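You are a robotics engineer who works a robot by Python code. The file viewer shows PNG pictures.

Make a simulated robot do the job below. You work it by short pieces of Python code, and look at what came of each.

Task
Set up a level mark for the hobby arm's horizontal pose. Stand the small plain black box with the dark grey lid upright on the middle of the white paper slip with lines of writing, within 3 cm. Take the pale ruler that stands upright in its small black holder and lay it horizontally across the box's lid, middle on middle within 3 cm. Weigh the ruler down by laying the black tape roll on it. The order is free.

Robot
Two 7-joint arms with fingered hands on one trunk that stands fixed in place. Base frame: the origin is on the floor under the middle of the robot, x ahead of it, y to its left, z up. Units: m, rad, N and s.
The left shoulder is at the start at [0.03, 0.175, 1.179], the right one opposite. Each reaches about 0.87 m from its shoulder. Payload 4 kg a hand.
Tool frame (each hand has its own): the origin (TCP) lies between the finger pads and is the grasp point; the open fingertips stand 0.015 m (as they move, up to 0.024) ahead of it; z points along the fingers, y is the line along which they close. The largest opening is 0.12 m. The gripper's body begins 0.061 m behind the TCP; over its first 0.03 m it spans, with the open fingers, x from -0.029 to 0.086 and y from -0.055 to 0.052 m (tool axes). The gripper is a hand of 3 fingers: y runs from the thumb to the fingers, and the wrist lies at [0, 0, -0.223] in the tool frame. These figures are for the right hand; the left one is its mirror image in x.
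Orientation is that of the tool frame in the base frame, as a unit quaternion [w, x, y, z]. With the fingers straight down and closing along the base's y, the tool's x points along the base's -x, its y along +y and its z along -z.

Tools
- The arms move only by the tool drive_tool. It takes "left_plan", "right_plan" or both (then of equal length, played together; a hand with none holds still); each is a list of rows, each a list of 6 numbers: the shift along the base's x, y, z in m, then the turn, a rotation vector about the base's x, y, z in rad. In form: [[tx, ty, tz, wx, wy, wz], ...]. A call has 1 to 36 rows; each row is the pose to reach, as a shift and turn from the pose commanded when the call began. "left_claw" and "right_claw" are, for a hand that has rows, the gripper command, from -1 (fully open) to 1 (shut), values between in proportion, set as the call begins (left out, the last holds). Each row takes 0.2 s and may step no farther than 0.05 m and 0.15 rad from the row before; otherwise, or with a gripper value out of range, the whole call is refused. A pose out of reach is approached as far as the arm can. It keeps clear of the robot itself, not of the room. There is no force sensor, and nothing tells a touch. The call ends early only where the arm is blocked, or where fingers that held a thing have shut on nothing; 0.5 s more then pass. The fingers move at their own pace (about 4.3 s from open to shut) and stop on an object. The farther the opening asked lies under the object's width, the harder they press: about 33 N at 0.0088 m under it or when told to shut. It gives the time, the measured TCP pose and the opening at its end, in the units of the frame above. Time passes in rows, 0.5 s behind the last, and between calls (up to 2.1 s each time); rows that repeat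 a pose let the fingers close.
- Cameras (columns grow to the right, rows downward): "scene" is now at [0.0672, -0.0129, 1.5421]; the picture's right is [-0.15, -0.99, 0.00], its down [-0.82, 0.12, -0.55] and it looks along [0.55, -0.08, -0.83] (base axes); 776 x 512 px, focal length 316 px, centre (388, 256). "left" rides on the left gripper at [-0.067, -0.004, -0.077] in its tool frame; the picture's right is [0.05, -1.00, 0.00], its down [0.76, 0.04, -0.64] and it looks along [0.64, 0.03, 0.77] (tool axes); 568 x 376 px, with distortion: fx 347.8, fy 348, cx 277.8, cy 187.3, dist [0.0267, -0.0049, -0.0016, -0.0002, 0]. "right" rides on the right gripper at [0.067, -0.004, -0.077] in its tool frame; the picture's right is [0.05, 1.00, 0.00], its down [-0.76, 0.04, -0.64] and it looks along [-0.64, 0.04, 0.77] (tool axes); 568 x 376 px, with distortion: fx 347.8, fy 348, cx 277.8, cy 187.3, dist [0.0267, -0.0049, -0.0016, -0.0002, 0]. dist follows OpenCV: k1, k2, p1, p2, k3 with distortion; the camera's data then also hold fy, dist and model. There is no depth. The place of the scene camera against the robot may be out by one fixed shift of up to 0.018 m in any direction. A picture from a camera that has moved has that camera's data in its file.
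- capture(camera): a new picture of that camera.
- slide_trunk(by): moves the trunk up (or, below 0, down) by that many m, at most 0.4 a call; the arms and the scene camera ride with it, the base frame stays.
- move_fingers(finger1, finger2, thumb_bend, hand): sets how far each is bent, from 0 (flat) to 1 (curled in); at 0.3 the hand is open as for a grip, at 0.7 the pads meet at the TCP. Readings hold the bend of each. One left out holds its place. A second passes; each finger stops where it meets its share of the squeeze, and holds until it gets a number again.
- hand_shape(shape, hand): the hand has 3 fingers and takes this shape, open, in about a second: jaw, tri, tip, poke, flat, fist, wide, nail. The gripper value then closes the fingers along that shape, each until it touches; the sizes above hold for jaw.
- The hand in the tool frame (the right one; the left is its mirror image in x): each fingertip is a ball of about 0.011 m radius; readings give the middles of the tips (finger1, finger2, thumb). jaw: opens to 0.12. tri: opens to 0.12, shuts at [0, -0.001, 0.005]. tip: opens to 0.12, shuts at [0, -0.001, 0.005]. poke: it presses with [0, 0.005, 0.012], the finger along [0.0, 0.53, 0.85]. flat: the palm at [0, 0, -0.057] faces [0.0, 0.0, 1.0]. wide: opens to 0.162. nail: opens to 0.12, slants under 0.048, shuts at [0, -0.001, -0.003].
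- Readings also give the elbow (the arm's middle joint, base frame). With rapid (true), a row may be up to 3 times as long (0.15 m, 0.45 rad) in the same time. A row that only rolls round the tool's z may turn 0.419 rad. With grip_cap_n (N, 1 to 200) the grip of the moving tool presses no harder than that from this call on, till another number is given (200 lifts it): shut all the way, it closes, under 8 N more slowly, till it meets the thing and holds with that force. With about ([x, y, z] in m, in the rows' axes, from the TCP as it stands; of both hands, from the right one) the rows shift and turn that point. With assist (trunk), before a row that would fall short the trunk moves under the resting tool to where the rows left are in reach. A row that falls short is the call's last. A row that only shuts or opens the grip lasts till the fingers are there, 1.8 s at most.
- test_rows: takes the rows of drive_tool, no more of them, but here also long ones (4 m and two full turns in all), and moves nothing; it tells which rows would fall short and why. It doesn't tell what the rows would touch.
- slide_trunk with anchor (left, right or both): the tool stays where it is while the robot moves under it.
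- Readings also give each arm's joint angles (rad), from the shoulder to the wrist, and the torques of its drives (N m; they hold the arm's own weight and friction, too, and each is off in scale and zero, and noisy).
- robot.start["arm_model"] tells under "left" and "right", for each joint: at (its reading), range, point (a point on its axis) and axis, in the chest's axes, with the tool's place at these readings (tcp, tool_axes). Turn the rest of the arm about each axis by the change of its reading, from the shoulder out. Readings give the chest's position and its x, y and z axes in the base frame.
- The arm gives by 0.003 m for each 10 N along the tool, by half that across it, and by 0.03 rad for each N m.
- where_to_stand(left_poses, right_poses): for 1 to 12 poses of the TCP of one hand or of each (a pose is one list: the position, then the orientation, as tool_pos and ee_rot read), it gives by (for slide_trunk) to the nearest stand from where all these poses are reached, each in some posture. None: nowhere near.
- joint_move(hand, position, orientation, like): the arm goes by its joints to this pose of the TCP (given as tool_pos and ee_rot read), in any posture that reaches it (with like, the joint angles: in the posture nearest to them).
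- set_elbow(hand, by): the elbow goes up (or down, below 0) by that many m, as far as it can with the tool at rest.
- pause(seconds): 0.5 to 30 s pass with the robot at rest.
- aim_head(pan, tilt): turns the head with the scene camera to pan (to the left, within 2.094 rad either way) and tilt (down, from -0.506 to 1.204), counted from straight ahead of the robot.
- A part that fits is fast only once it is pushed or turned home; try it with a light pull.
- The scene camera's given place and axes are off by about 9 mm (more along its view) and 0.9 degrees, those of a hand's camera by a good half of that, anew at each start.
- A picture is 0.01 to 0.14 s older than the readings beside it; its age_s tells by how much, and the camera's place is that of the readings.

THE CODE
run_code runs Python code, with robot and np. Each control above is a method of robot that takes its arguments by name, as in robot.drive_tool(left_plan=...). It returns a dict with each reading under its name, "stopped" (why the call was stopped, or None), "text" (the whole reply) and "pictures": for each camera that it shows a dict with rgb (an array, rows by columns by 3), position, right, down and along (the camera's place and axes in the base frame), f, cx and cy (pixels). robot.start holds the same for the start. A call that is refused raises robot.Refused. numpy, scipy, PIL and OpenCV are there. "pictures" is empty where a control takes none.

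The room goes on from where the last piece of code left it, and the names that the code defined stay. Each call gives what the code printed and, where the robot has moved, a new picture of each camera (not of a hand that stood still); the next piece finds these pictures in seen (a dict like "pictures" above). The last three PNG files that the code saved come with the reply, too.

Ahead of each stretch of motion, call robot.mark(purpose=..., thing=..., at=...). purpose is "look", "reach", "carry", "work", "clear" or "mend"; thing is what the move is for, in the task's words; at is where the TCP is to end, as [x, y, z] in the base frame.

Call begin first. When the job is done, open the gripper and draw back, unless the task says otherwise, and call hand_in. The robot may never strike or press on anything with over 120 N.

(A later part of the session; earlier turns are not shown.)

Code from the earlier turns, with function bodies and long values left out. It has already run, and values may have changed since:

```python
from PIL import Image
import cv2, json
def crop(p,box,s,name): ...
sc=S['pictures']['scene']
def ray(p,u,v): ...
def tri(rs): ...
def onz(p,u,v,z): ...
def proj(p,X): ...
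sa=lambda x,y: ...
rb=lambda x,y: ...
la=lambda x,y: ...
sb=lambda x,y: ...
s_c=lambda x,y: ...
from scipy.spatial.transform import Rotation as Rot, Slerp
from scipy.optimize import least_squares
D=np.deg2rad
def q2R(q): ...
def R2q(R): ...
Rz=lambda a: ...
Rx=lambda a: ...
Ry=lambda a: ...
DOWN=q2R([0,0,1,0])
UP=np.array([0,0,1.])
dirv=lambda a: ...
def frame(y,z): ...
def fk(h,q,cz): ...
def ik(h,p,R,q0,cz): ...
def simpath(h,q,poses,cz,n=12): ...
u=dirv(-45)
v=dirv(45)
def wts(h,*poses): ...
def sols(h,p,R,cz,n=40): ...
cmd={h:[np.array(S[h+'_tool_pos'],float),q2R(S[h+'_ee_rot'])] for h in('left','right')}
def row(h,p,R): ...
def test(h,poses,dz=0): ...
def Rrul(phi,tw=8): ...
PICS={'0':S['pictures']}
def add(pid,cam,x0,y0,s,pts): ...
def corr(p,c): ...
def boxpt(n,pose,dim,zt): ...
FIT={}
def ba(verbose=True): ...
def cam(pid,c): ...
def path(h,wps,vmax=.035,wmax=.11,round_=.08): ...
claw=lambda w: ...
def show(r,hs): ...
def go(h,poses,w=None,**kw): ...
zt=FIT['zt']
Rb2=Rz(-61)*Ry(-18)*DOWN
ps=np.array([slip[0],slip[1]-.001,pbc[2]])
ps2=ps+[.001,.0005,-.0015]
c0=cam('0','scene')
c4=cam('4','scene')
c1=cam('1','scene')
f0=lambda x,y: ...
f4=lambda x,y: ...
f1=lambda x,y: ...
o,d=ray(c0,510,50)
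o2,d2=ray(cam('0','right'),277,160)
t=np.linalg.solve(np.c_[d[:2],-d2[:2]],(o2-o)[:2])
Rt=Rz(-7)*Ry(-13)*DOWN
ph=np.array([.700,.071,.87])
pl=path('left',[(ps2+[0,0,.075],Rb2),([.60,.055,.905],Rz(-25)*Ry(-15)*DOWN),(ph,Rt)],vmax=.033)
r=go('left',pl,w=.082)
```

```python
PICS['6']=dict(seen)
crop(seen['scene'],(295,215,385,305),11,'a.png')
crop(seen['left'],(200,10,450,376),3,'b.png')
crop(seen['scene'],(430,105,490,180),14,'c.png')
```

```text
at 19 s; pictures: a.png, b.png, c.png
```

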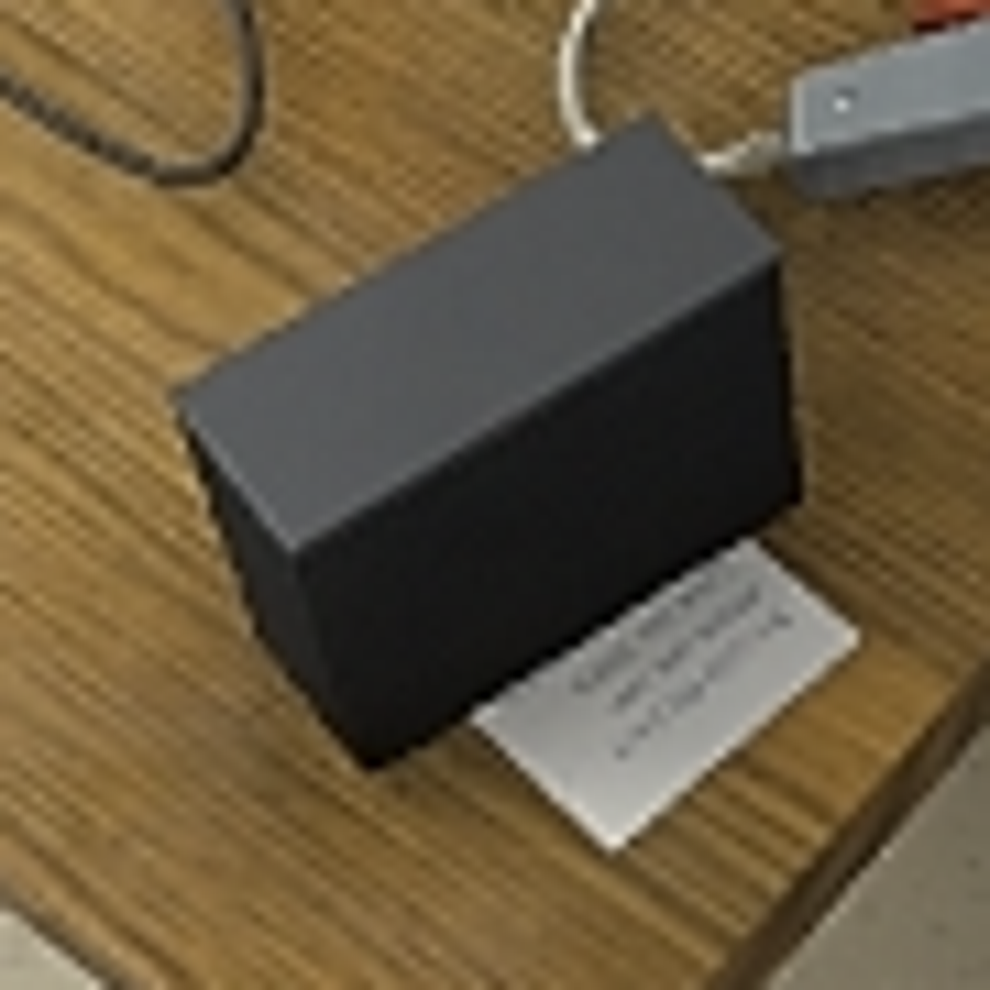

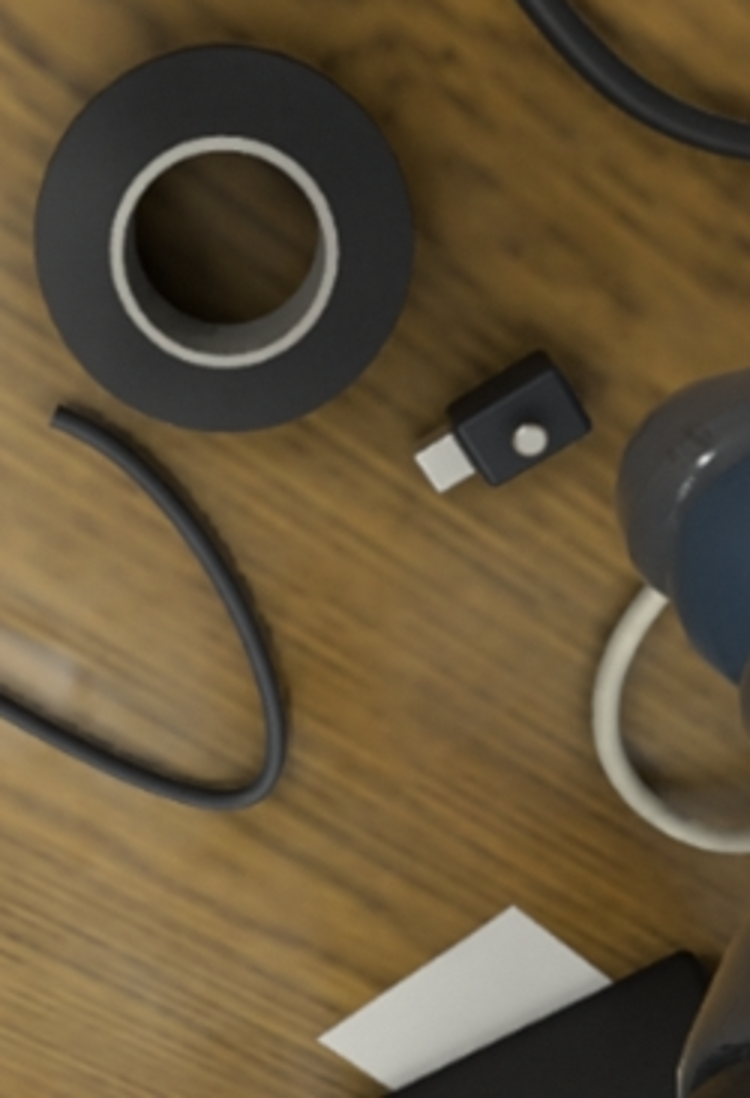

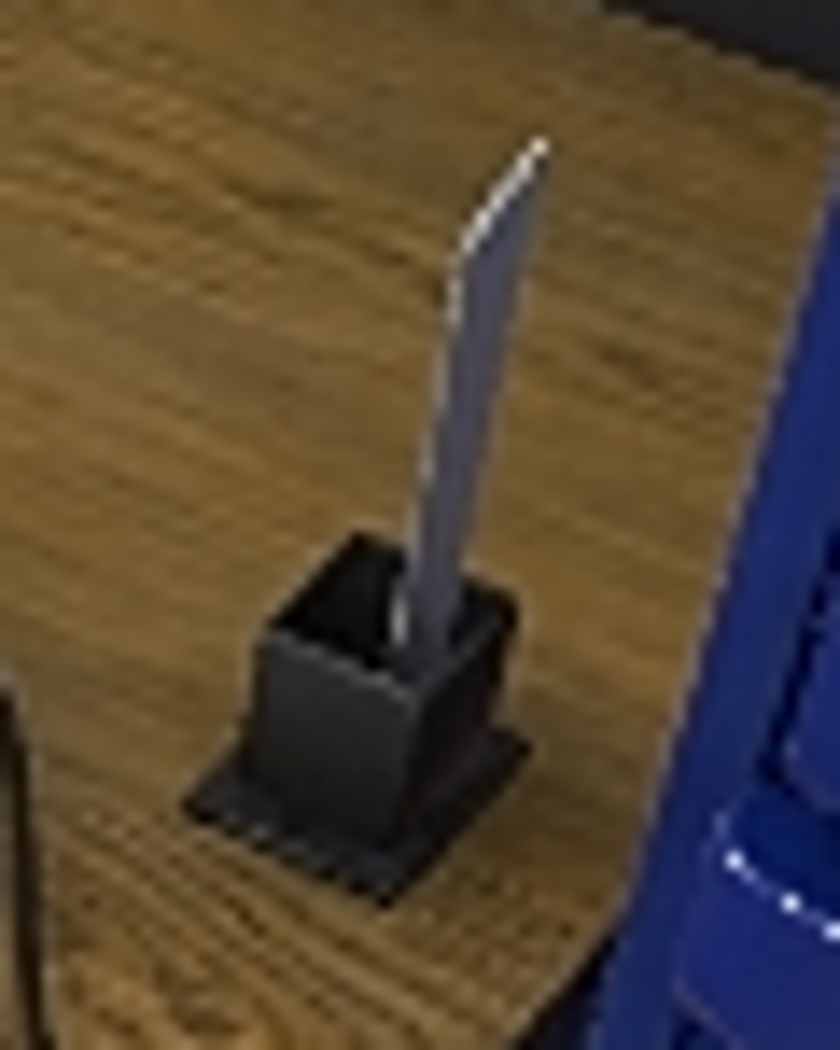

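```python
add('6','scene',295,215,11,{'cA':(650,112),'cB':(783,249),'cC':(295,551),'cD':(170,398),'cCb':(368,775),'cBb':(806,502),'tS2':(863,636),'tS3':(612,853)})
add('6','left',200,10,3,{'roll':(225,255),'tS1':(513,905),'tS4':(318,1040),'cAb':(692,948)})
add('6','scene',430,105,14,{'r1':(546,138),'r2':(467,246),'hf':(180,806),'ht':(256,630)})
ba()
def plane(c,a,b):
    o,d1=ray(c,*a);_,d2=ray(c,*b);n=np.cross(d1,d2);n/=np.linalg.norm(n);return n,n@o
n1,k1=plane(cam('6','scene'),f1(461,270),f1(399,630))
n2,k2=plane(cam('0','right'),rb(147,873),rb(88,650))
a=np.cross(n1,n2);a/=np.linalg.norm(a);a*=np.sign(a[2]);print('axis',a,a@u,a@v)
for z in(.77,.808,.93):print(np.linalg.solve([n1,n2,UP],[k1,k2,z]))
w=FIT['P']['r1']-FIT['P']['r2'];print(w,np.linalg.norm(w),w@a)
```

```text
scene [ 0.0089 -0.0025 -0.0084] [-0.3818  0.149   0.3819]
left [0.0041 0.0034 0.0023] [-0.3281 -0.1094  0.2062]
right [0.0032 0.0018 0.0013] [-0.2289 -0.1076  0.0347]
zt,box,dim,box2 [  0.7672   0.5962  -0.2021 -48.3718   0.1103   0.0448   0.0887   0.4621
   0.0236 -61.0337] 
sd [0.0031 0.0016 0.0017 0.2966 0.0006 0.0004 0.0007 0.0015 0.0017 0.5253]
glue [ 0.5232 -0.1295  0.7798] [0.0015 0.0016 0.0031]
hf [ 0.7752 -0.2946  0.7694] [0.0034 0.0023 0.0038]
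ht [ 0.781  -0.3063  0.808 ] [0.0032 0.0023 0.0035]
plug [ 0.8052 -0.1395  0.7783] [0.0037 0.0022 0.0042]
r1 [ 0.7422 -0.3264  0.9392] [0.0033 0.0022 0.0033]
r2 [ 0.7281 -0.3098  0.9318] [0.0031 0.0021 0.0033]
roll [0.7056 0.07   0.7861] [0.0019 0.0018 0.0036]
scr [ 0.5639 -0.1236  0.7873] [0.0022 0.002  0.0037]
speck [ 0.8318 -0.0161  0.7683] [0.004  0.0024 0.0043]
tC [0.3139 0.0441 0.7669] [0.0015 0.0017 0.0031]
tS1 [0.5302 0.0297 0.7671] [0.0016 0.0016 0.0031]
tS2 [ 0.4332 -0.0422  0.7672] [0.0013 0.0016 0.0031]
tS3 [0.3909 0.0136 0.7673] [0.0014 0.0016 0.0031]
tS4 [0.488  0.0851 0.7672] [0.0017 0.0016 0.0031]
rms 0.29407720161107315
  bad ('0', 'scene', 'bCb') [-0.245   1.2714]
  bad ('0', 'right', 'bC') [0.1349 1.2022]
axis [-0.229   0.1346  0.9641] -0.2570995471102185 -0.06681411780024378
[ 0.7662 -0.3324  0.77  ]
[ 0.7572 -0.3271  0.808 ]
[ 0.7282 -0.3101  0.93  ]
[ 0.0142 -0.0166  0.0074] 0.023051801277914487 0.0017059210436440532
at 19 s; pictures: none, as the robot has not moved
```

```python
def rulgrasp(top,a,w,phi=18,tw=8,back=.030):
    w=w-a*(w@a);w/=np.linalg.norm(w);n=np.cross(w,a)
    R=frame(n,w*np.cos(D(phi))-a*np.sin(D(phi)))*Rx(-tw)
    return top-a*back-R.apply([0,-.001,.005]),R
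top=(FIT['P']['r1']+FIT['P']['r2'])/2
pg,Rg=rulgrasp(top,a,w);print(pg,Rg.as_matrix())
def handpts(wd):
    y=max(.055,wd/2+.033)
    return np.array([[x,s*y,z] for x in(-.032,.032) for s in(-1,1) for z in(.005,-.05)]+[[x,s*.055,z] for x in(-.035,.035) for s in(-1,1) for z in(-.08,-.11,-.16,-.22)]+[[.09,s*.02,z] for s in(-1,1) for z in(-.06,-.1)]+[[0,0,.022]])
def cabdist(X):
    du=np.maximum(.68-X@u,0);dv=np.maximum(X@v-.2236,0);return np.hypot(du,dv)
zg=Rg.apply([0,0,1])
p1=pg-zg*.10+[0,0,.03]
mid=Slerp([0,1],Rot.concatenate([cmd['right'][1],Rg]))(.6)
pl=path('right',[([.555,-.215,.965],mid),(p1,Rg)],vmax=.035,wmax=.125)
q=np.array(r['right_joint angles'])
for p,R in pl:
    q,e=ik('right',p,R,q,1.03)
    print(p,(p-R.apply([0,0,.223])).round(3),'cab %.3f'%cabdist(p+R.apply(handpts(.1))).min(),q.round(2))
print(test('right',pl+[(pg,Rg)]))
```

```text
[ 0.7384 -0.3186  0.9068] [[-0.0222 -0.8259  0.5634]
 [-0.0982 -0.559  -0.8234]
 [ 0.9949 -0.0736 -0.0687]]
[ 0.4055 -0.3497  0.95  ] [ 0.408 -0.344  1.173] cab 0.064 [ 0.29  0.23  0.01  1.87 -0.44  0.99 -1.64]
[ 0.414  -0.342   0.9509] [ 0.422 -0.324  1.173] cab 0.061 [ 0.25  0.26  0.02  1.85 -0.51  1.03 -1.6 ]
[ 0.4268 -0.3304  0.9522] [ 0.441 -0.294  1.172] cab 0.058 [ 0.18  0.31  0.03  1.82 -0.6   1.08 -1.56]
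[ 0.4397 -0.3189  0.9534] [ 0.458 -0.264  1.169] cab 0.056 [ 0.11  0.37  0.03  1.78 -0.69  1.14 -1.54]
[ 0.4525 -0.3073  0.9547] [ 0.474 -0.234  1.164] cab 0.055 [ 0.05  0.42  0.04  1.74 -0.76  1.21 -1.53]
[ 0.4653 -0.2958  0.956 ] [ 0.488 -0.204  1.158] cab 0.054 [-0.01  0.48  0.04  1.7  -0.83  1.27 -1.53]
[ 0.4781 -0.2843  0.9573] [ 0.5   -0.175  1.151] cab 0.054 [-0.06  0.55  0.04  1.66 -0.89  1.33 -1.55]
[ 0.4909 -0.2727  0.9586] [ 0.51  -0.147  1.142] cab 0.055 [-0.11  0.61  0.03  1.62 -0.95  1.38 -1.58]
[ 0.5037 -0.2612  0.9599] [ 0.519 -0.12   1.132] cab 0.056 [-0.16  0.67  0.02  1.58 -1.01  1.43 -1.61]
[ 0.5166 -0.2496  0.9612] [ 0.526 -0.095  1.121] cab 0.059 [-0.2   0.73  0.02  1.53 -1.07  1.48 -1.66]
[ 0.5294 -0.2381  0.9624] [ 0.532 -0.07   1.109] cab 0.066 [-0.24  0.78  0.    1.49 -1.13  1.52 -1.71]
[ 0.5422 -0.2268  0.9637] [ 0.536 -0.048  1.097] cab 0.068 [-0.28  0.84 -0.01  1.46 -1.19  1.55 -1.76]
[ 0.5558 -0.2186  0.964 ] [ 0.539 -0.031  1.083] cab 0.072 [-0.31  0.89 -0.02  1.42 -1.25  1.57 -1.82]
[ 0.5709 -0.2179  0.9623] [ 0.543 -0.023  1.067] cab 0.076 [-0.32  0.94 -0.05  1.4  -1.32  1.57 -1.89]
[ 0.5868 -0.2203  0.9597] [ 0.546 -0.021  1.05 ] cab 0.084 [-0.33  0.98 -0.07  1.38 -1.4   1.55 -1.95]
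[ 0.6026 -0.223   0.957 ] [ 0.549 -0.02   1.033] cab 0.086 [-0.34  1.01 -0.1   1.37 -1.48  1.53 -2.01]
[ 0.6185 -0.2256  0.9544] [ 0.551 -0.023  1.017] cab 0.078 [-0.34  1.05 -0.13  1.36 -1.55  1.5  -2.07]
[ 0.6344 -0.2283  0.9517] [ 0.553 -0.027  1.001] cab 0.075 [-0.34  1.07 -0.16  1.35 -1.63  1.46 -2.12]
[ 0.6503 -0.231   0.949 ] [ 0.554 -0.033  0.986] cab 0.075 [-0.34  1.1  -0.2   1.35 -1.71  1.43 -2.16]
[ 0.6661 -0.2336  0.9464] [ 0.555 -0.042  0.972] cab 0.059 [-0.34  1.13 -0.23  1.35 -1.79  1.38 -2.2 ]
[ 0.6767 -0.2354  0.9446] [ 0.556 -0.049  0.963] cab 0.046 [-0.33  1.14 -0.25  1.35 -1.85  1.35 -2.22]
[ 0.682  -0.2363  0.9437] [ 0.556 -0.053  0.959] cab 0.040 [-0.33  1.15 -0.27  1.35 -1.88  1.33 -2.23]
every row is in reach
right fingertips at the last pose, as now bent (base frame): [[0.683, -0.363, 0.918], [0.683, -0.36, 0.888], [0.799, -0.281, 0.913]]
at 19 s; pictures: scene
```

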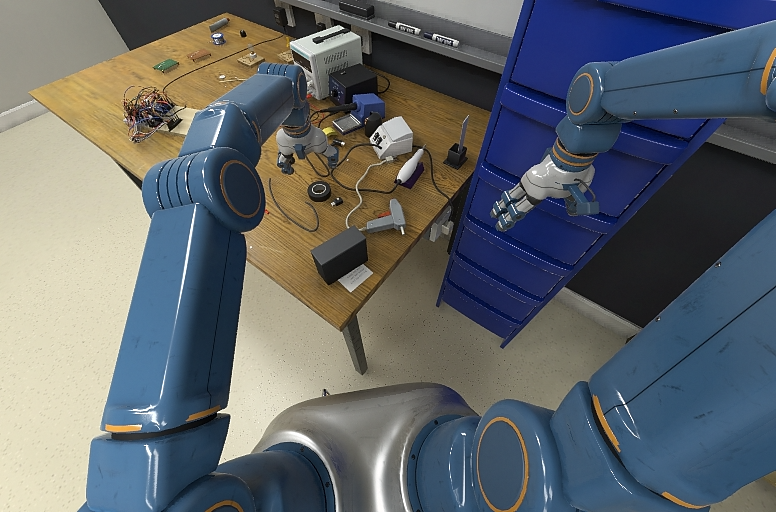

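```python
pl=path('right',[([.548,-.232,.962],mid),(p1,Rg)],vmax=.035,wmax=.125)
print(min(cabdist(p+R.apply(handpts(.08))).min() for p,R in pl))
robot.mark(purpose="reach",thing="pale ruler",at=pg.tolist())
r=go('right',pl,w=.05)
PICS['7']={k:robot.capture(camera=k)['pictures'][k] for k in('scene','right')}
crop(PICS['7']['right'],(170,0,420,300),4,'a.png')
```

```text
0.041248119206108054
t 24.3 stopped None chest [0.0011, 0.0002, 1.0297]
right pos [0.6816, -0.2363, 0.9445] err [-0.0004 -0.      0.0008] roterr [-0.    0.14 -0.12] w 0.0499
  tips [[0.0155, 0.036, 0.0052], [-0.0156, 0.036, 0.0049], [0.0, -0.0367, 0.0028]] bend [0.53, 0.53, 0.53] 
  q [-0.328, 1.138, -0.255, 1.358, -1.885, 1.344, -2.232] elbow [0.335, -0.1258, 1.1633] 
  tau [-6.53, -17.91, -0.04, -5.03, -0.81, 0.96, -0.08]
at 24 s; pictures: scene, right, a.png
```

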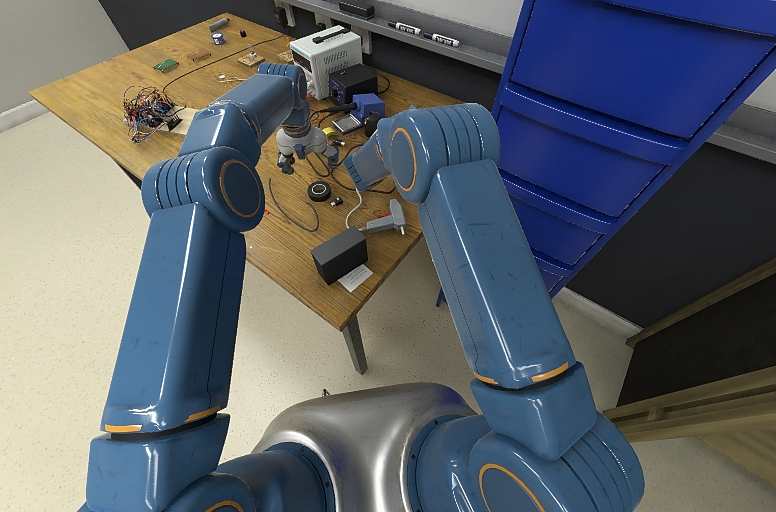

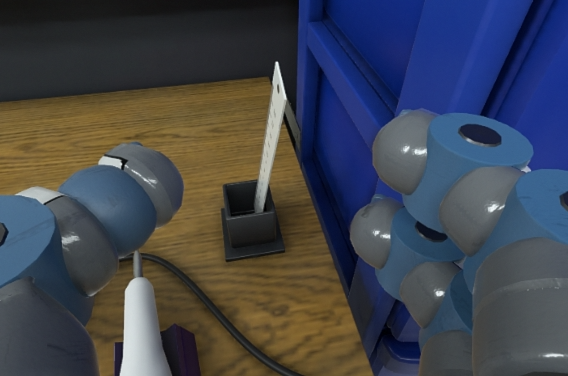

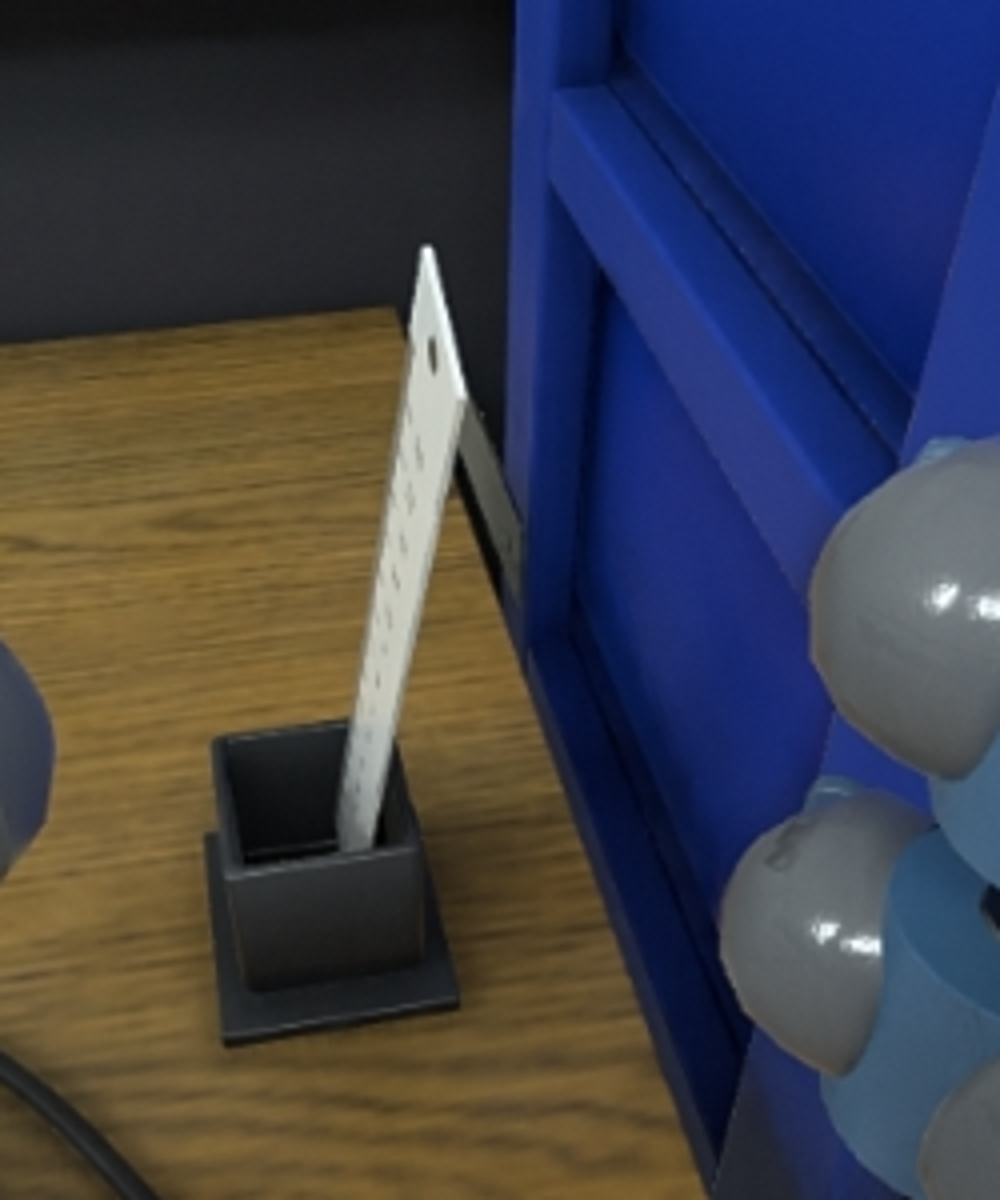

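```python
add('7','right',170,0,4,{'r1':(427,245),'r2':(464,400),'hf':(223,1042),'ht':(225,876),'ht2':(420,851),'ht3':(211,738),'hf2':(460,1001)})
add('6','scene',430,105,14,{'ht2':(412,700),'ht3':(362,532),'hf2':(384,903)})
ba()
c7=cam('7','right');f7=lambda x,y:(170+x/4-.5,y/4-.5)
pls=[plane(cam('6','scene'),f1(461,270),f1(399,630)),plane(cam('0','right'),rb(147,873),rb(88,650)),plane(c7,f7(464,402),f7(372,845))]
Nn=np.array([p[0] for p in pls]);a=np.linalg.svd(Nn)[2][-1];a*=np.sign(a[2]);print('axis',a,Nn@a)
w=FIT['P']['r1']-FIT['P']['r2'];print(w,np.linalg.norm(w),w@a)
def overlay(c,r,h,name,extra=[],s=2):
    im=cv2.resize(c['rgb'],None,fx=s,fy=s,interpolation=cv2.INTER_CUBIC)
    P=np.array(r[h+'_tool_pos']);R=q2R(r[h+'_ee_rot'])
    for t in r[h+'_fingertips']:
        X=P+R.apply(t);d=X-c['position'];d/=np.linalg.norm(d);e1=np.cross(d,UP);e1/=np.linalg.norm(e1);e2=np.cross(d,e1)
        for an in np.linspace(0,6.28,40):
            q=(proj(c,X+.011*(e1*np.cos(an)+e2*np.sin(an)))+.5)*s;cv2.circle(im,(int(q[0]),int(q[1])),1,(255,255,0),-1)
    for X in extra:
        q=(proj(c,X)+.5)*s;cv2.circle(im,(int(q[0]),int(q[1])),1,(255,0,0),-1)
    Image.fromarray(im).save(name)
overlay(c7,r,'right','a.png',[[.6535,-.3373,z] for z in np.arange(.7,1.05,.005)])
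print('table far corner',onz(c7,*f7(395,307),FIT['zt']),'edge',onz(c7,*f7(700,1180),FIT['zt']))
# cabinet side: top outer edge of the rail, far end
print(ray(c7,*f7(520,0)),ray(c7,*f7(605,88)),ray(c7,*f7(890,460)))
```

```text
scene [ 0.0106  0.0027 -0.0056] [-0.1938  0.0939  0.392 ]
left [0.0052 0.002  0.0053] [-0.2847 -0.1215  0.1829]
right [ 0.0019 -0.0029  0.0032] [-0.4628 -0.0731  0.0287]
zt,box,dim,box2 [  0.7634   0.5955  -0.2029 -48.3002   0.1105   0.0449   0.0887   0.4612
   0.0226 -60.9535] 
sd [0.002  0.0014 0.0009 0.2824 0.0006 0.0004 0.0007 0.0015 0.0013 0.517 ]
glue [ 0.5225 -0.1304  0.776 ] [0.0013 0.001  0.002 ]
hf [ 0.777  -0.2953  0.7647] [0.0023 0.0011 0.0025]
hf2 [ 0.7403 -0.3313  0.7656] [0.0023 0.0022 0.0038]
ht [ 0.7804 -0.3073  0.8051] [0.0023 0.0012 0.0023]
ht2 [ 0.7491 -0.3308  0.8101] [0.0025 0.0024 0.0035]
ht3 [ 0.8118 -0.3386  0.8017] [0.0042 0.0033 0.0047]
plug [ 0.8046 -0.1402  0.7755] [0.0034 0.0013 0.0032]
r1 [ 0.7417 -0.3274  0.9366] [0.002  0.0012 0.0015]
r2 [ 0.725  -0.3105  0.9282] [0.002  0.0012 0.0017]
roll [0.7052 0.0692 0.7825] [0.0017 0.0012 0.0025]
scr [ 0.5632 -0.1245  0.7837] [0.002  0.0014 0.0029]
speck [ 0.831  -0.0168  0.7657] [0.0036 0.0016 0.0034]
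tC [0.313  0.0432 0.7631] [0.0014 0.0014 0.0021]
tS1 [0.5295 0.0288 0.7633] [0.0015 0.0012 0.002 ]
tS2 [ 0.4324 -0.0432  0.7634] [0.0012 0.0011 0.0021]
tS3 [0.3901 0.0126 0.7635] [0.0013 0.0012 0.0021]
tS4 [0.4872 0.0843 0.7634] [0.0016 0.0013 0.002 ]
rms 0.322866714497835
  bad ('0', 'scene', 'bCb') [-0.2193  1.3545]
  bad ('0', 'right', 'bC') [0.1195 1.349 ]
axis [-0.2617  0.1336  0.9559] [-0.0111  0.0077  0.0067]
[ 0.0167 -0.0169  0.0083] 0.02519830113211353 0.0013336966416991431
table far corner [ 0.9393 -0.5864  0.7634] edge [ 0.6784 -0.3236  0.7634]
(array([ 0.6409, -0.1837,  1.0172]), array([ 0.4995, -0.8188, -0.2831])) (array([ 0.6409, -0.1837,  1.0172]), array([ 0.4432, -0.8337, -0.3295])) (array([ 0.6409, -0.1837,  1.0172]), array([ 0.2077, -0.8278, -0.5211]))
at 24 s; pictures: a.png
```

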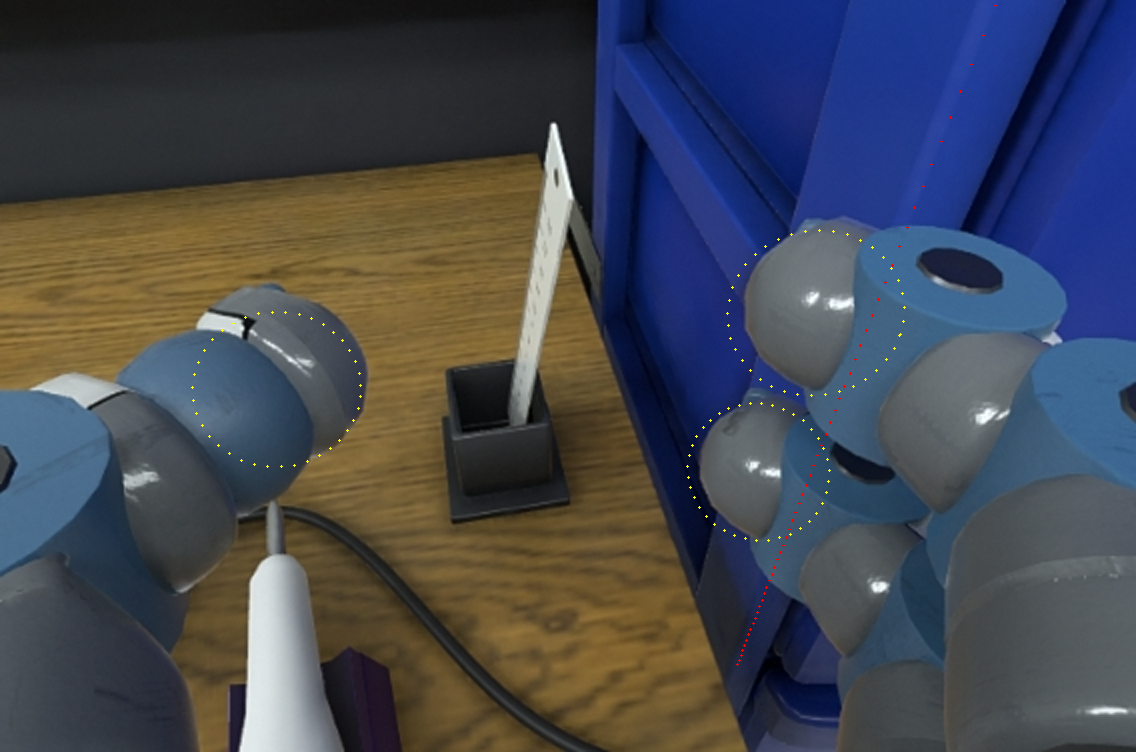

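```python
top=(FIT['P']['r1']+FIT['P']['r2'])/2
pg,Rg=rulgrasp(top,a,w,phi=18,tw=8,back=.030)
pg=pg+Rg.apply([0,-.001,-.0007])
print(pg,Rg.as_matrix())
pl=path('right',[(pg-Rg.apply([0,0,.04])+[0,0,.005],Rg),(pg,Rg)],vmax=.016)
print([round(cabdist(p+R.apply(np.array([[x,y,z] for x in(-.032,.032) for y,z in[(.045,0),(.062,-.031),(.056,-.07),(.056,-.11)]]))).min(),3) for p,R in pl])
print(test('right',pl))
robot.mark(purpose="reach",thing="pale ruler",at=pg.tolist())
r=go('right',pl,w=.026)
PICS['8']={k:robot.capture(camera=k)['pictures'][k] for k in('scene','right')}
wn=w/np.linalg.norm(w)
overlay(cam('8','right'),r,'right','a.png',[FIT['P'][n]-a*t for n in('r1','r2') for t in np.arange(0,.17,.005)])
```

```text
[ 0.7377 -0.3185  0.904 ] [[-0.0396 -0.7819  0.6221]
 [-0.0831 -0.6179 -0.7819]
 [ 0.9958 -0.0827 -0.0405]]
[np.float64(0.055), np.float64(0.048), np.float64(0.039), np.float64(0.035), np.float64(0.024), np.float64(0.016), np.float64(0.014), np.float64(0.013), np.float64(0.012)]
every row is in reach
right fingertips at the last pose, as now bent (base frame): [[0.712, -0.346, 0.917], [0.713, -0.343, 0.887], [0.768, -0.298, 0.908]]
t 26.4 stopped None chest [0.0012, 0.0001, 1.0295]
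right pos [0.7375, -0.3193, 0.9065] err [-0.0002 -0.0008  0.0025] roterr [ 0.3   0.11 -0.26] w 0.0258
  tips [[0.0144, 0.0233, 0.0042], [-0.0148, 0.0228, 0.0052], [-0.0002, -0.0245, 0.0035]] bend [0.61, 0.61, 0.61] 
  q [-0.145, 1.262, -0.314, 1.115, -2.035, 1.14, -2.21] elbow [0.3552, -0.1644, 1.1053] 
  tau [-7.37, -19.02, -0.6, -5.27, -0.85, 0.88, -0.04]
at 26 s; pictures: scene, right, a.png
```

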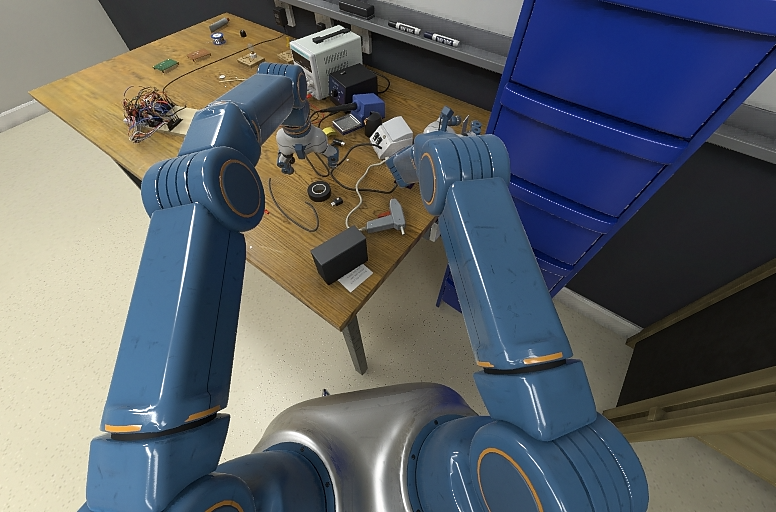

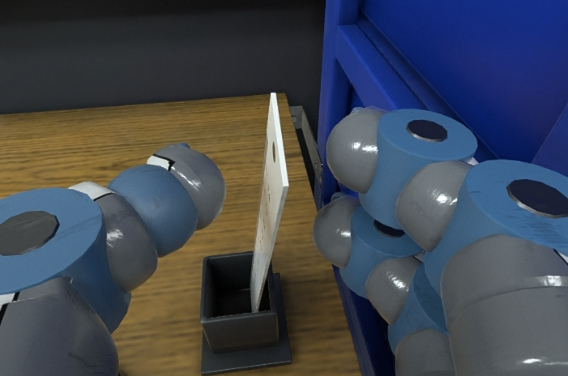

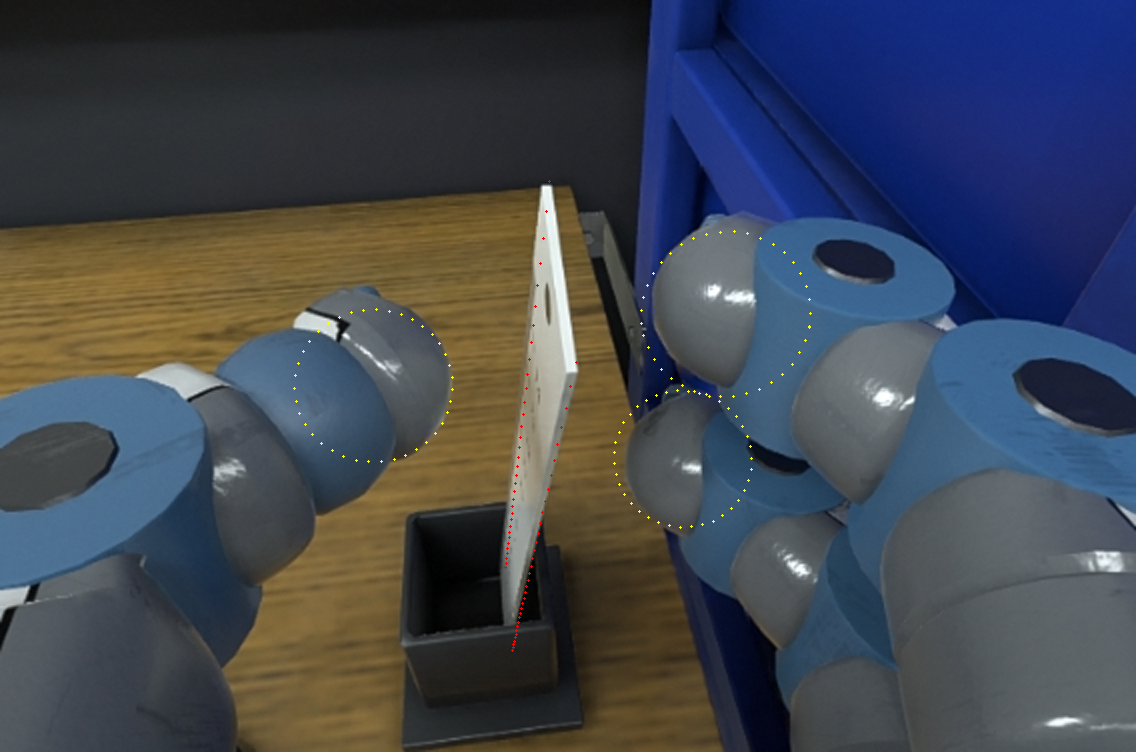

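```python
r=go('right',[(pg,Rg)]*2,w=0,grip_cap_n=15)
PICS['9']={k:robot.capture(camera=k)['pictures'][k] for k in('scene','right')}
overlay(cam('9','right'),r,'right','a.png',[FIT['P'][n]-a*t for n in('r1','r2') for t in np.arange(0,.17,.005)])
r9=r
```

```text
t 28.1 stopped None chest [0.0012, 0.0002, 1.0295]
right pos [0.7374, -0.3191, 0.9066] err [-0.0003 -0.0006  0.0026] roterr [ 0.3   0.1  -0.12] w 0.0
  tips [[0.016, 0.0083, 0.0074], [-0.015, 0.008, 0.007], [-0.0005, -0.0097, 0.0021]] bend [0.66, 0.67, 0.71] 
  q [-0.145, 1.262, -0.314, 1.117, -2.035, 1.14, -2.208] elbow [0.3552, -0.1644, 1.1053] 
  tau [-7.25, -18.13, -0.46, -5.82, -0.75, 0.97, -0.1]
at 28 s; pictures: scene, right, a.png
```

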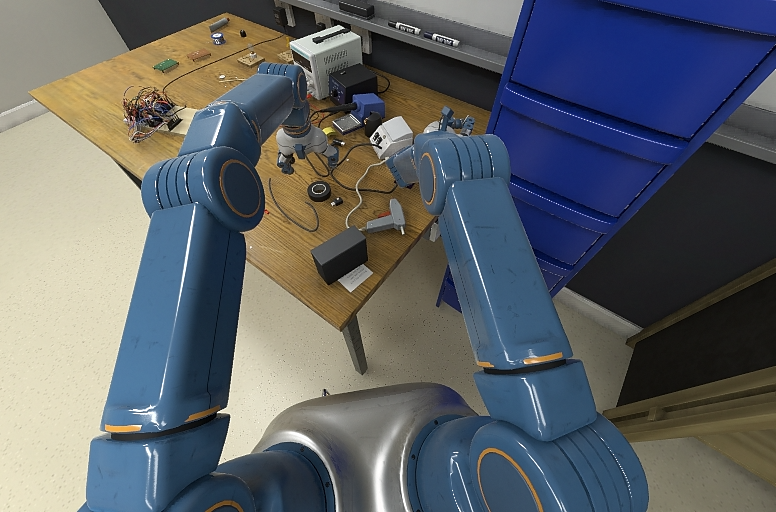

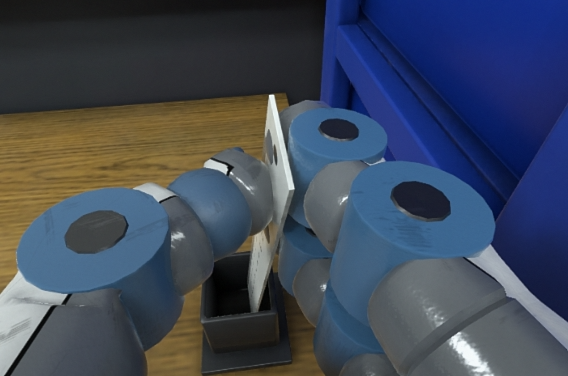

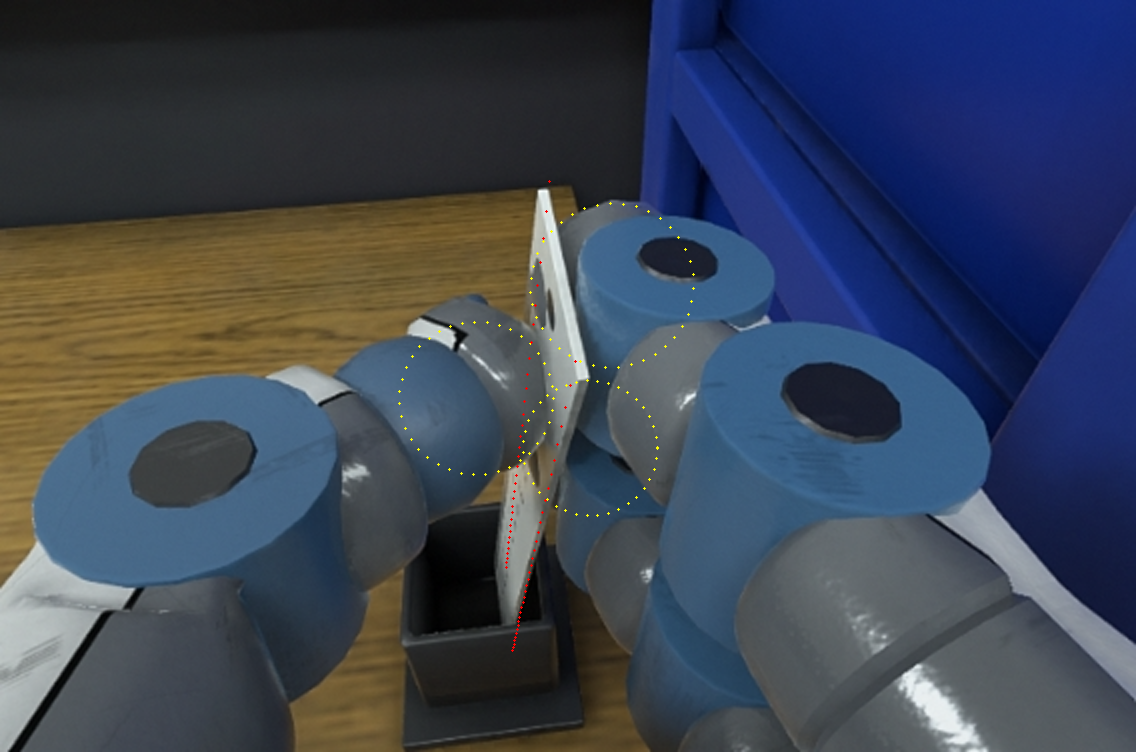

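```python
robot.mark(purpose="carry",thing="pale ruler",at=[.413,-.009,.853])
dl=(a+UP);dl/=np.linalg.norm(dl);dl=dl-v*(dl@v)
pl=path('right',[(pg+dl*.068+v*.002,Rg),(pg+dl*.072-Rg.apply([0,0,.05])+v*.005,Rg)],vmax=.016)
r=go('right',pl)
PICS['10']={k:robot.capture(camera=k)['pictures'][k] for k in('scene','right')}
crop(PICS['10']['right'],(200,70,340,340),4,'a.png');r10=r
```

```text
t 30.5 stopped None chest [0.0011, 0.0002, 1.0298]
right pos [0.703, -0.2684, 0.9793] err [0.0001 0.0003 0.0021] roterr [ 0.38  0.07 -0.19] w 0.0
  tips [[0.0144, 0.0069, 0.0063], [-0.015, 0.008, 0.007], [-0.0002, -0.01, 0.0033]] bend [0.66, 0.67, 0.7] 
  q [-0.29, 1.059, -0.286, 1.367, -1.988, 1.239, -2.238] elbow [0.3296, -0.1485, 1.179] 
  tau [-6.71, -17.13, 0.07, -5.65, -0.75, 1.03, -0.13]
at 30 s; pictures: scene, right, a.png
```

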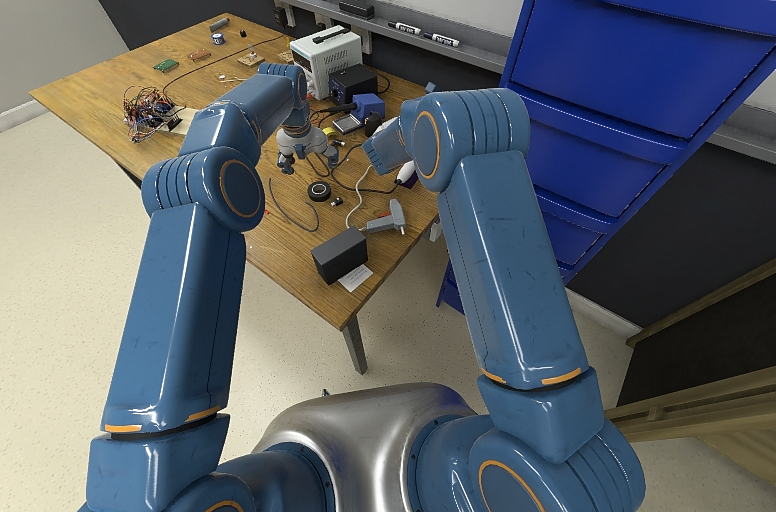

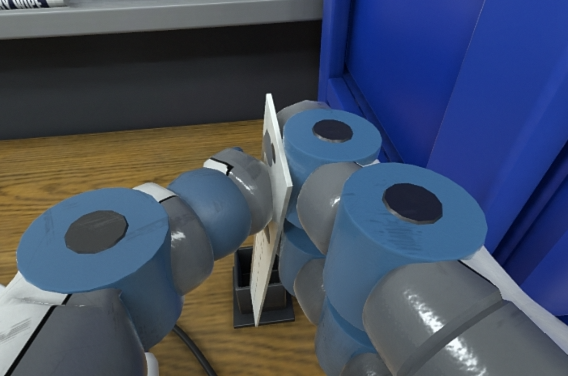

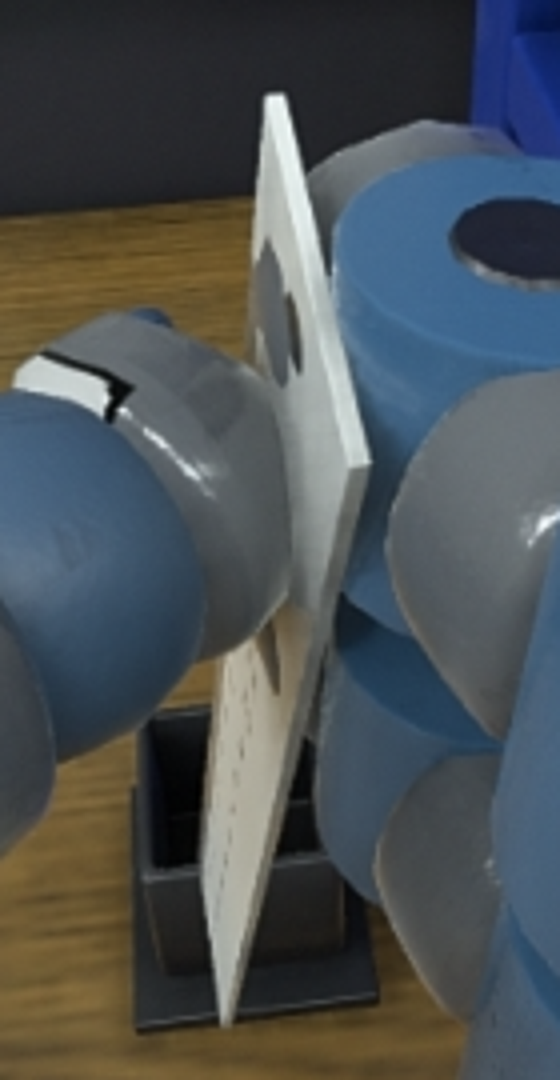

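```python
def toolpose(r,h):return np.array(r[h+'_tool_pos']),q2R(r[h+'_ee_rot'])
P9,R9=toolpose(r9,'right')
wn=w-a*(w@a);wn/=np.linalg.norm(wn)
# ruler frame: origin at the middle of the held end, x toward the free end, z toward the fingers
Rr0=R9.inv()*Rot.from_matrix(np.c_[-a,np.cross(np.cross(wn,a),-a),np.cross(wn,a)]);tr0=R9.inv().apply(top-P9)
print(tr0,Rr0.as_matrix())
RO=[]
def radd(pid,c,rr,x0,y0,s,pts):
    for n,(x,y) in pts.items():RO.append((pid,c,rr,n,x0+x/s-.5,y0+y/s-.5))
radd('10','right',r10,200,70,4,{(0,1):(275,94),(0,-1):(358,463),(1,-1):(227,1024),(1,1):(205,878)})
def rfit():
    def f(x):
        R=Rr0*Rot.from_rotvec(x[3:6]);t=tr0+x[:3];res=[]
        for pid,c,rr,n,aa,bb in RO:
            P,Q=toolpose(rr,'right');X=P+Q.apply(t+R.apply([n[0]*x[6],n[1]*x[7]/2,0]))
            res+=list((proj(cam(pid,c),X)-[aa,bb])/(1. if c=='right' else .6))
        return np.r_[res,x[:3]/.0015,x[3:6]/[.2,.03,.03],(x[6]-.172)/.01,(x[7]-.0247)/.0005]
    s=least_squares(f,np.r_[np.zeros(6),.17,.025],x_scale='jac');x=s.x
    print(x[:3],np.rad2deg(x[3:6]),x[6:],s.fun.round(1));return tr0+x[:3],Rr0*Rot.from_rotvec(x[3:6]),x[6]
tr,Rrr,L=rfit();print(tr,Rrr.as_matrix())
b2=FIT['box2'];ztop=FIT['zt']+FIT['dim'][2]
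def placepose(dz=0,sh=0):
    Rw=Rz(b2[2]+90);Rh=Rw*Rrr.inv()
    end=np.array([b2[0],b2[1],ztop+dz])+Rw.apply([sh-L/2,0,0])
    return end-Rh.apply(tr),Rh
pp,Rp=placepose();print(pp,Rp.as_matrix(),'wrist',pp-Rp.apply([0,0,.223]))
```

```text
[ 0.0258  0.0009 -0.0038] [[-0.9496  0.3135  0.0027]
 [-0.0418 -0.1353  0.9899]
 [ 0.3107  0.9399  0.1415]]
[ 0.0008 -0.0002 -0.0025] [-3.7577 -0.381   1.2426] [0.1868 0.0253] [ 0.1  1.  -0.  -0.9 -0.1  0.6  0.  -0.8  0.5 -0.2 -1.7 -0.3 -0.2  0.7
  1.5  1.2]
[ 0.0266  0.0006 -0.0063] [[-0.9425  0.3329  0.0302]
 [-0.0389 -0.199   0.9792]
 [ 0.332   0.9217  0.2005]]
[ 0.4048 -0.0122  0.8519] [[-0.9856  0.0626 -0.1573]
 [-0.1665 -0.1928  0.967 ]
 [ 0.0302  0.9792  0.2005]] wrist [ 0.4398 -0.2278  0.8072]
at 30 s; pictures: none, as the robot has not moved
```

```python
L=.175
pp,Rp=placepose(dz=.03)
rulpts=np.array([tr+Rrr.apply([x,y,0]) for x in np.linspace(0,.185,5) for y in(-.013,.013)])
LP=fk('left',np.array(r['left_joint angles']),1.03);LS=np.r_[np.linspace(LP[2][3],LP[2][5],10),np.linspace(LP[2][5],LP[0],10)]
def check(pl):
    q=np.array(r['right_joint angles'])
    for p,R in pl:
        q,e=ik('right',p,R,q,1.03);H=p+R.apply(handpts(0));X=p+R.apply(rulpts);A=np.r_[H,X]
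        print(p.round(3),'wr',(p-R.apply([0,0,.223])).round(2),'tip',X[-1].round(2),'cab %.3f left %.3f zmin %.3f %.3f'%(cabdist(A).min(),np.linalg.norm(A[:,None]-LS,axis=2).min(),H[:,2].min(),X[:,2].min()),q.round(2),'%.2f'%e)
print(np.rad2deg((Rp*Rg.inv()).as_rotvec()))
sl=Slerp([0,1],Rot.concatenate([Rg,Rp]))
pl=path('right',[([.62,-.17,.98],sl(.2)),([.46,-.04,.92],sl(.8)),(pp,Rp)],vmax=.035,wmax=.125)
check(pl);print(len(pl),test('right',pl))
```

```text
[-98.9322 -58.1376 101.9481]
[ 0.697 -0.261  0.977] wr [ 0.55 -0.09  0.98] tip [ 0.75 -0.3   0.83] cab 0.027 left 0.153 zmin 0.939 0.826 [-0.31  1.06 -0.3   1.42 -2.04  1.26 -2.18] 0.00
[ 0.684 -0.246  0.978] wr [ 0.53 -0.08  0.97] tip [ 0.75 -0.29  0.84] cab 0.035 left 0.158 zmin 0.929 0.829 [-0.34  1.05 -0.32  1.52 -2.11  1.32 -2.09] 0.00
[ 0.665 -0.224  0.978] wr [ 0.5  -0.08  0.95] tip [ 0.74 -0.27  0.85] cab 0.053 left 0.174 zmin 0.911 0.834 [-0.39  1.06 -0.35  1.64 -2.21  1.41 -1.99] 0.00
[ 0.646 -0.201  0.979] wr [ 0.47 -0.07  0.93] tip [ 0.73 -0.25  0.85] cab 0.072 left 0.183 zmin 0.896 0.840 [-0.43  1.07 -0.38  1.75 -2.3   1.51 -1.9 ] 0.00
[ 0.628 -0.18   0.979] wr [ 0.45 -0.07  0.91] tip [ 0.72 -0.23  0.86] cab 0.092 left 0.185 zmin 0.878 0.847 [-0.47  1.09 -0.4   1.83 -2.37  1.62 -1.83] 0.00
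[ 0.613 -0.165  0.977] wr [ 0.43 -0.07  0.89] tip [ 0.72 -0.22  0.87] cab 0.107 left 0.185 zmin 0.858 0.852 [-0.49  1.13 -0.44  1.89 -2.44  1.72 -1.78] 0.00
[ 0.601 -0.154  0.973] wr [ 0.41 -0.08  0.87] tip [ 0.71 -0.21  0.87] cab 0.117 left 0.182 zmin 0.838 0.856 [-0.5   1.18 -0.48  1.93 -2.51  1.82 -1.73] 0.00
[ 0.588 -0.144  0.968] wr [ 0.4  -0.1   0.86] tip [ 0.71 -0.2   0.88] cab 0.127 left 0.177 zmin 0.819 0.860 [-0.5   1.23 -0.53  1.96 -2.58  1.92 -1.69] 0.00
[ 0.576 -0.135  0.964] wr [ 0.39 -0.11  0.84] tip [ 0.7  -0.18  0.88] cab 0.138 left 0.175 zmin 0.801 0.865 [-0.53  1.3  -0.6   1.97 -2.61  2.01 -1.63] 0.00
[ 0.564 -0.125  0.959] wr [ 0.38 -0.13  0.83] tip [ 0.7  -0.17  0.89] cab 0.150 left 0.178 zmin 0.786 0.870 [-0.65  1.46 -0.79  1.98 -2.48  2.01 -1.44] 0.00
[ 0.552 -0.115  0.955] wr [ 0.38 -0.14  0.82] tip [ 0.69 -0.15  0.89] cab 0.162 left 0.182 zmin 0.773 0.875 [-0.74  1.63 -0.93  1.98 -2.36  2.01 -1.29] 0.00
[ 0.54  -0.105  0.95 ] wr [ 0.38 -0.16  0.81] tip [ 0.69 -0.13  0.9 ] cab 0.176 left 0.184 zmin 0.763 0.880 [-0.79  1.8  -1.05  1.97 -2.25  2.01 -1.17] 0.00
[ 0.528 -0.095  0.945] wr [ 0.38 -0.17  0.8 ] tip [ 0.68 -0.12  0.9 ] cab 0.191 left 0.187 zmin 0.755 0.885 [-0.82  1.95 -1.16  1.96 -2.15  2.01 -1.07] 0.00
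[ 0.516 -0.085  0.941] wr [ 0.38 -0.19  0.8 ] tip [ 0.67 -0.1   0.91] cab 0.204 left 0.172 zmin 0.749 0.889 [-0.84  2.06 -1.23  1.95 -2.08  2.01 -1.02] 0.05
[ 0.504 -0.075  0.936] wr [ 0.38 -0.2   0.79] tip [ 0.66 -0.08  0.91] cab 0.210 left 0.154 zmin 0.746 0.894 [-0.89  2.06 -1.22  1.99 -2.1   2.01 -1.05] 0.28
[ 0.492 -0.066  0.932] wr [ 0.39 -0.21  0.79] tip [ 0.65 -0.06  0.91] cab 0.200 left 0.136 zmin 0.745 0.897 [-0.94  2.06 -1.22  2.02 -2.13  2.01 -1.08] 0.50
[ 0.479 -0.056  0.927] wr [ 0.39 -0.22  0.8 ] tip [ 0.64 -0.03  0.91] cab 0.192 left 0.121 zmin 0.747 0.901 [-0.99  2.06 -1.21  2.06 -2.17  2.01 -1.12] 0.71
[ 0.467 -0.046  0.923] wr [ 0.4  -0.22  0.8 ] tip [ 0.62 -0.01  0.91] cab 0.185 left 0.110 zmin 0.751 0.903 [-1.04  2.06 -1.2   2.1  -2.22  2.01 -1.17] 0.92
[ 0.456 -0.037  0.916] wr [ 0.41 -0.23  0.81] tip [0.61 0.01 0.91] cab 0.180 left 0.105 zmin 0.755 0.902 [-1.1   2.06 -1.19  2.14 -2.27  2.01 -1.23] 1.13
[ 0.444 -0.03   0.908] wr [ 0.42 -0.23  0.81] tip [0.59 0.03 0.91] cab 0.176 left 0.108 zmin 0.760 0.899 [-1.15  2.06 -1.17  2.18 -2.35  2.01 -1.31] 1.33
[ 0.433 -0.023  0.899] wr [ 0.43 -0.23  0.82] tip [0.58 0.05 0.9 ] cab 0.174 left 0.118 zmin 0.766 0.895 [-1.21  2.06 -1.17  2.22 -2.45  2.01 -1.4 ] 1.51
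[ 0.421 -0.016  0.891] wr [ 0.44 -0.23  0.83] tip [0.56 0.06 0.89] cab 0.175 left 0.128 zmin 0.774 0.889 [-1.26  2.06 -1.17  2.25 -2.57  2.01 -1.52] 1.68
[ 0.414 -0.012  0.885] wr [ 0.44 -0.23  0.83] tip [0.55 0.08 0.89] cab 0.177 left 0.137 zmin 0.780 0.884 [-1.29  2.06 -1.18  2.28 -2.68  2.01 -1.61] 1.77
[ 0.41  -0.009  0.882] wr [ 0.44 -0.22  0.84] tip [0.54 0.08 0.88] cab 0.178 left 0.142 zmin 0.783 0.882 [-1.31  2.06 -1.19  2.29 -2.74  2.01 -1.67] 1.81
24 right hand would fall short: row 15, 16, 17, 18, 19, 20, 21, 22, 23, 24 (row 15: joint 2, 6 at its end (1 is at the shoulder); short by 0.019 m and 0.14 rad; another posture of the arm reaches the last pose; with assist the robot looks for a place from which the rows are in reach)
right fingertips at the last pose, as now bent (base frame): [[0.394, -0.006, 0.892], [0.424, -0.001, 0.892], [0.409, -0.004, 0.874]]
at 30 s; pictures: scene
```

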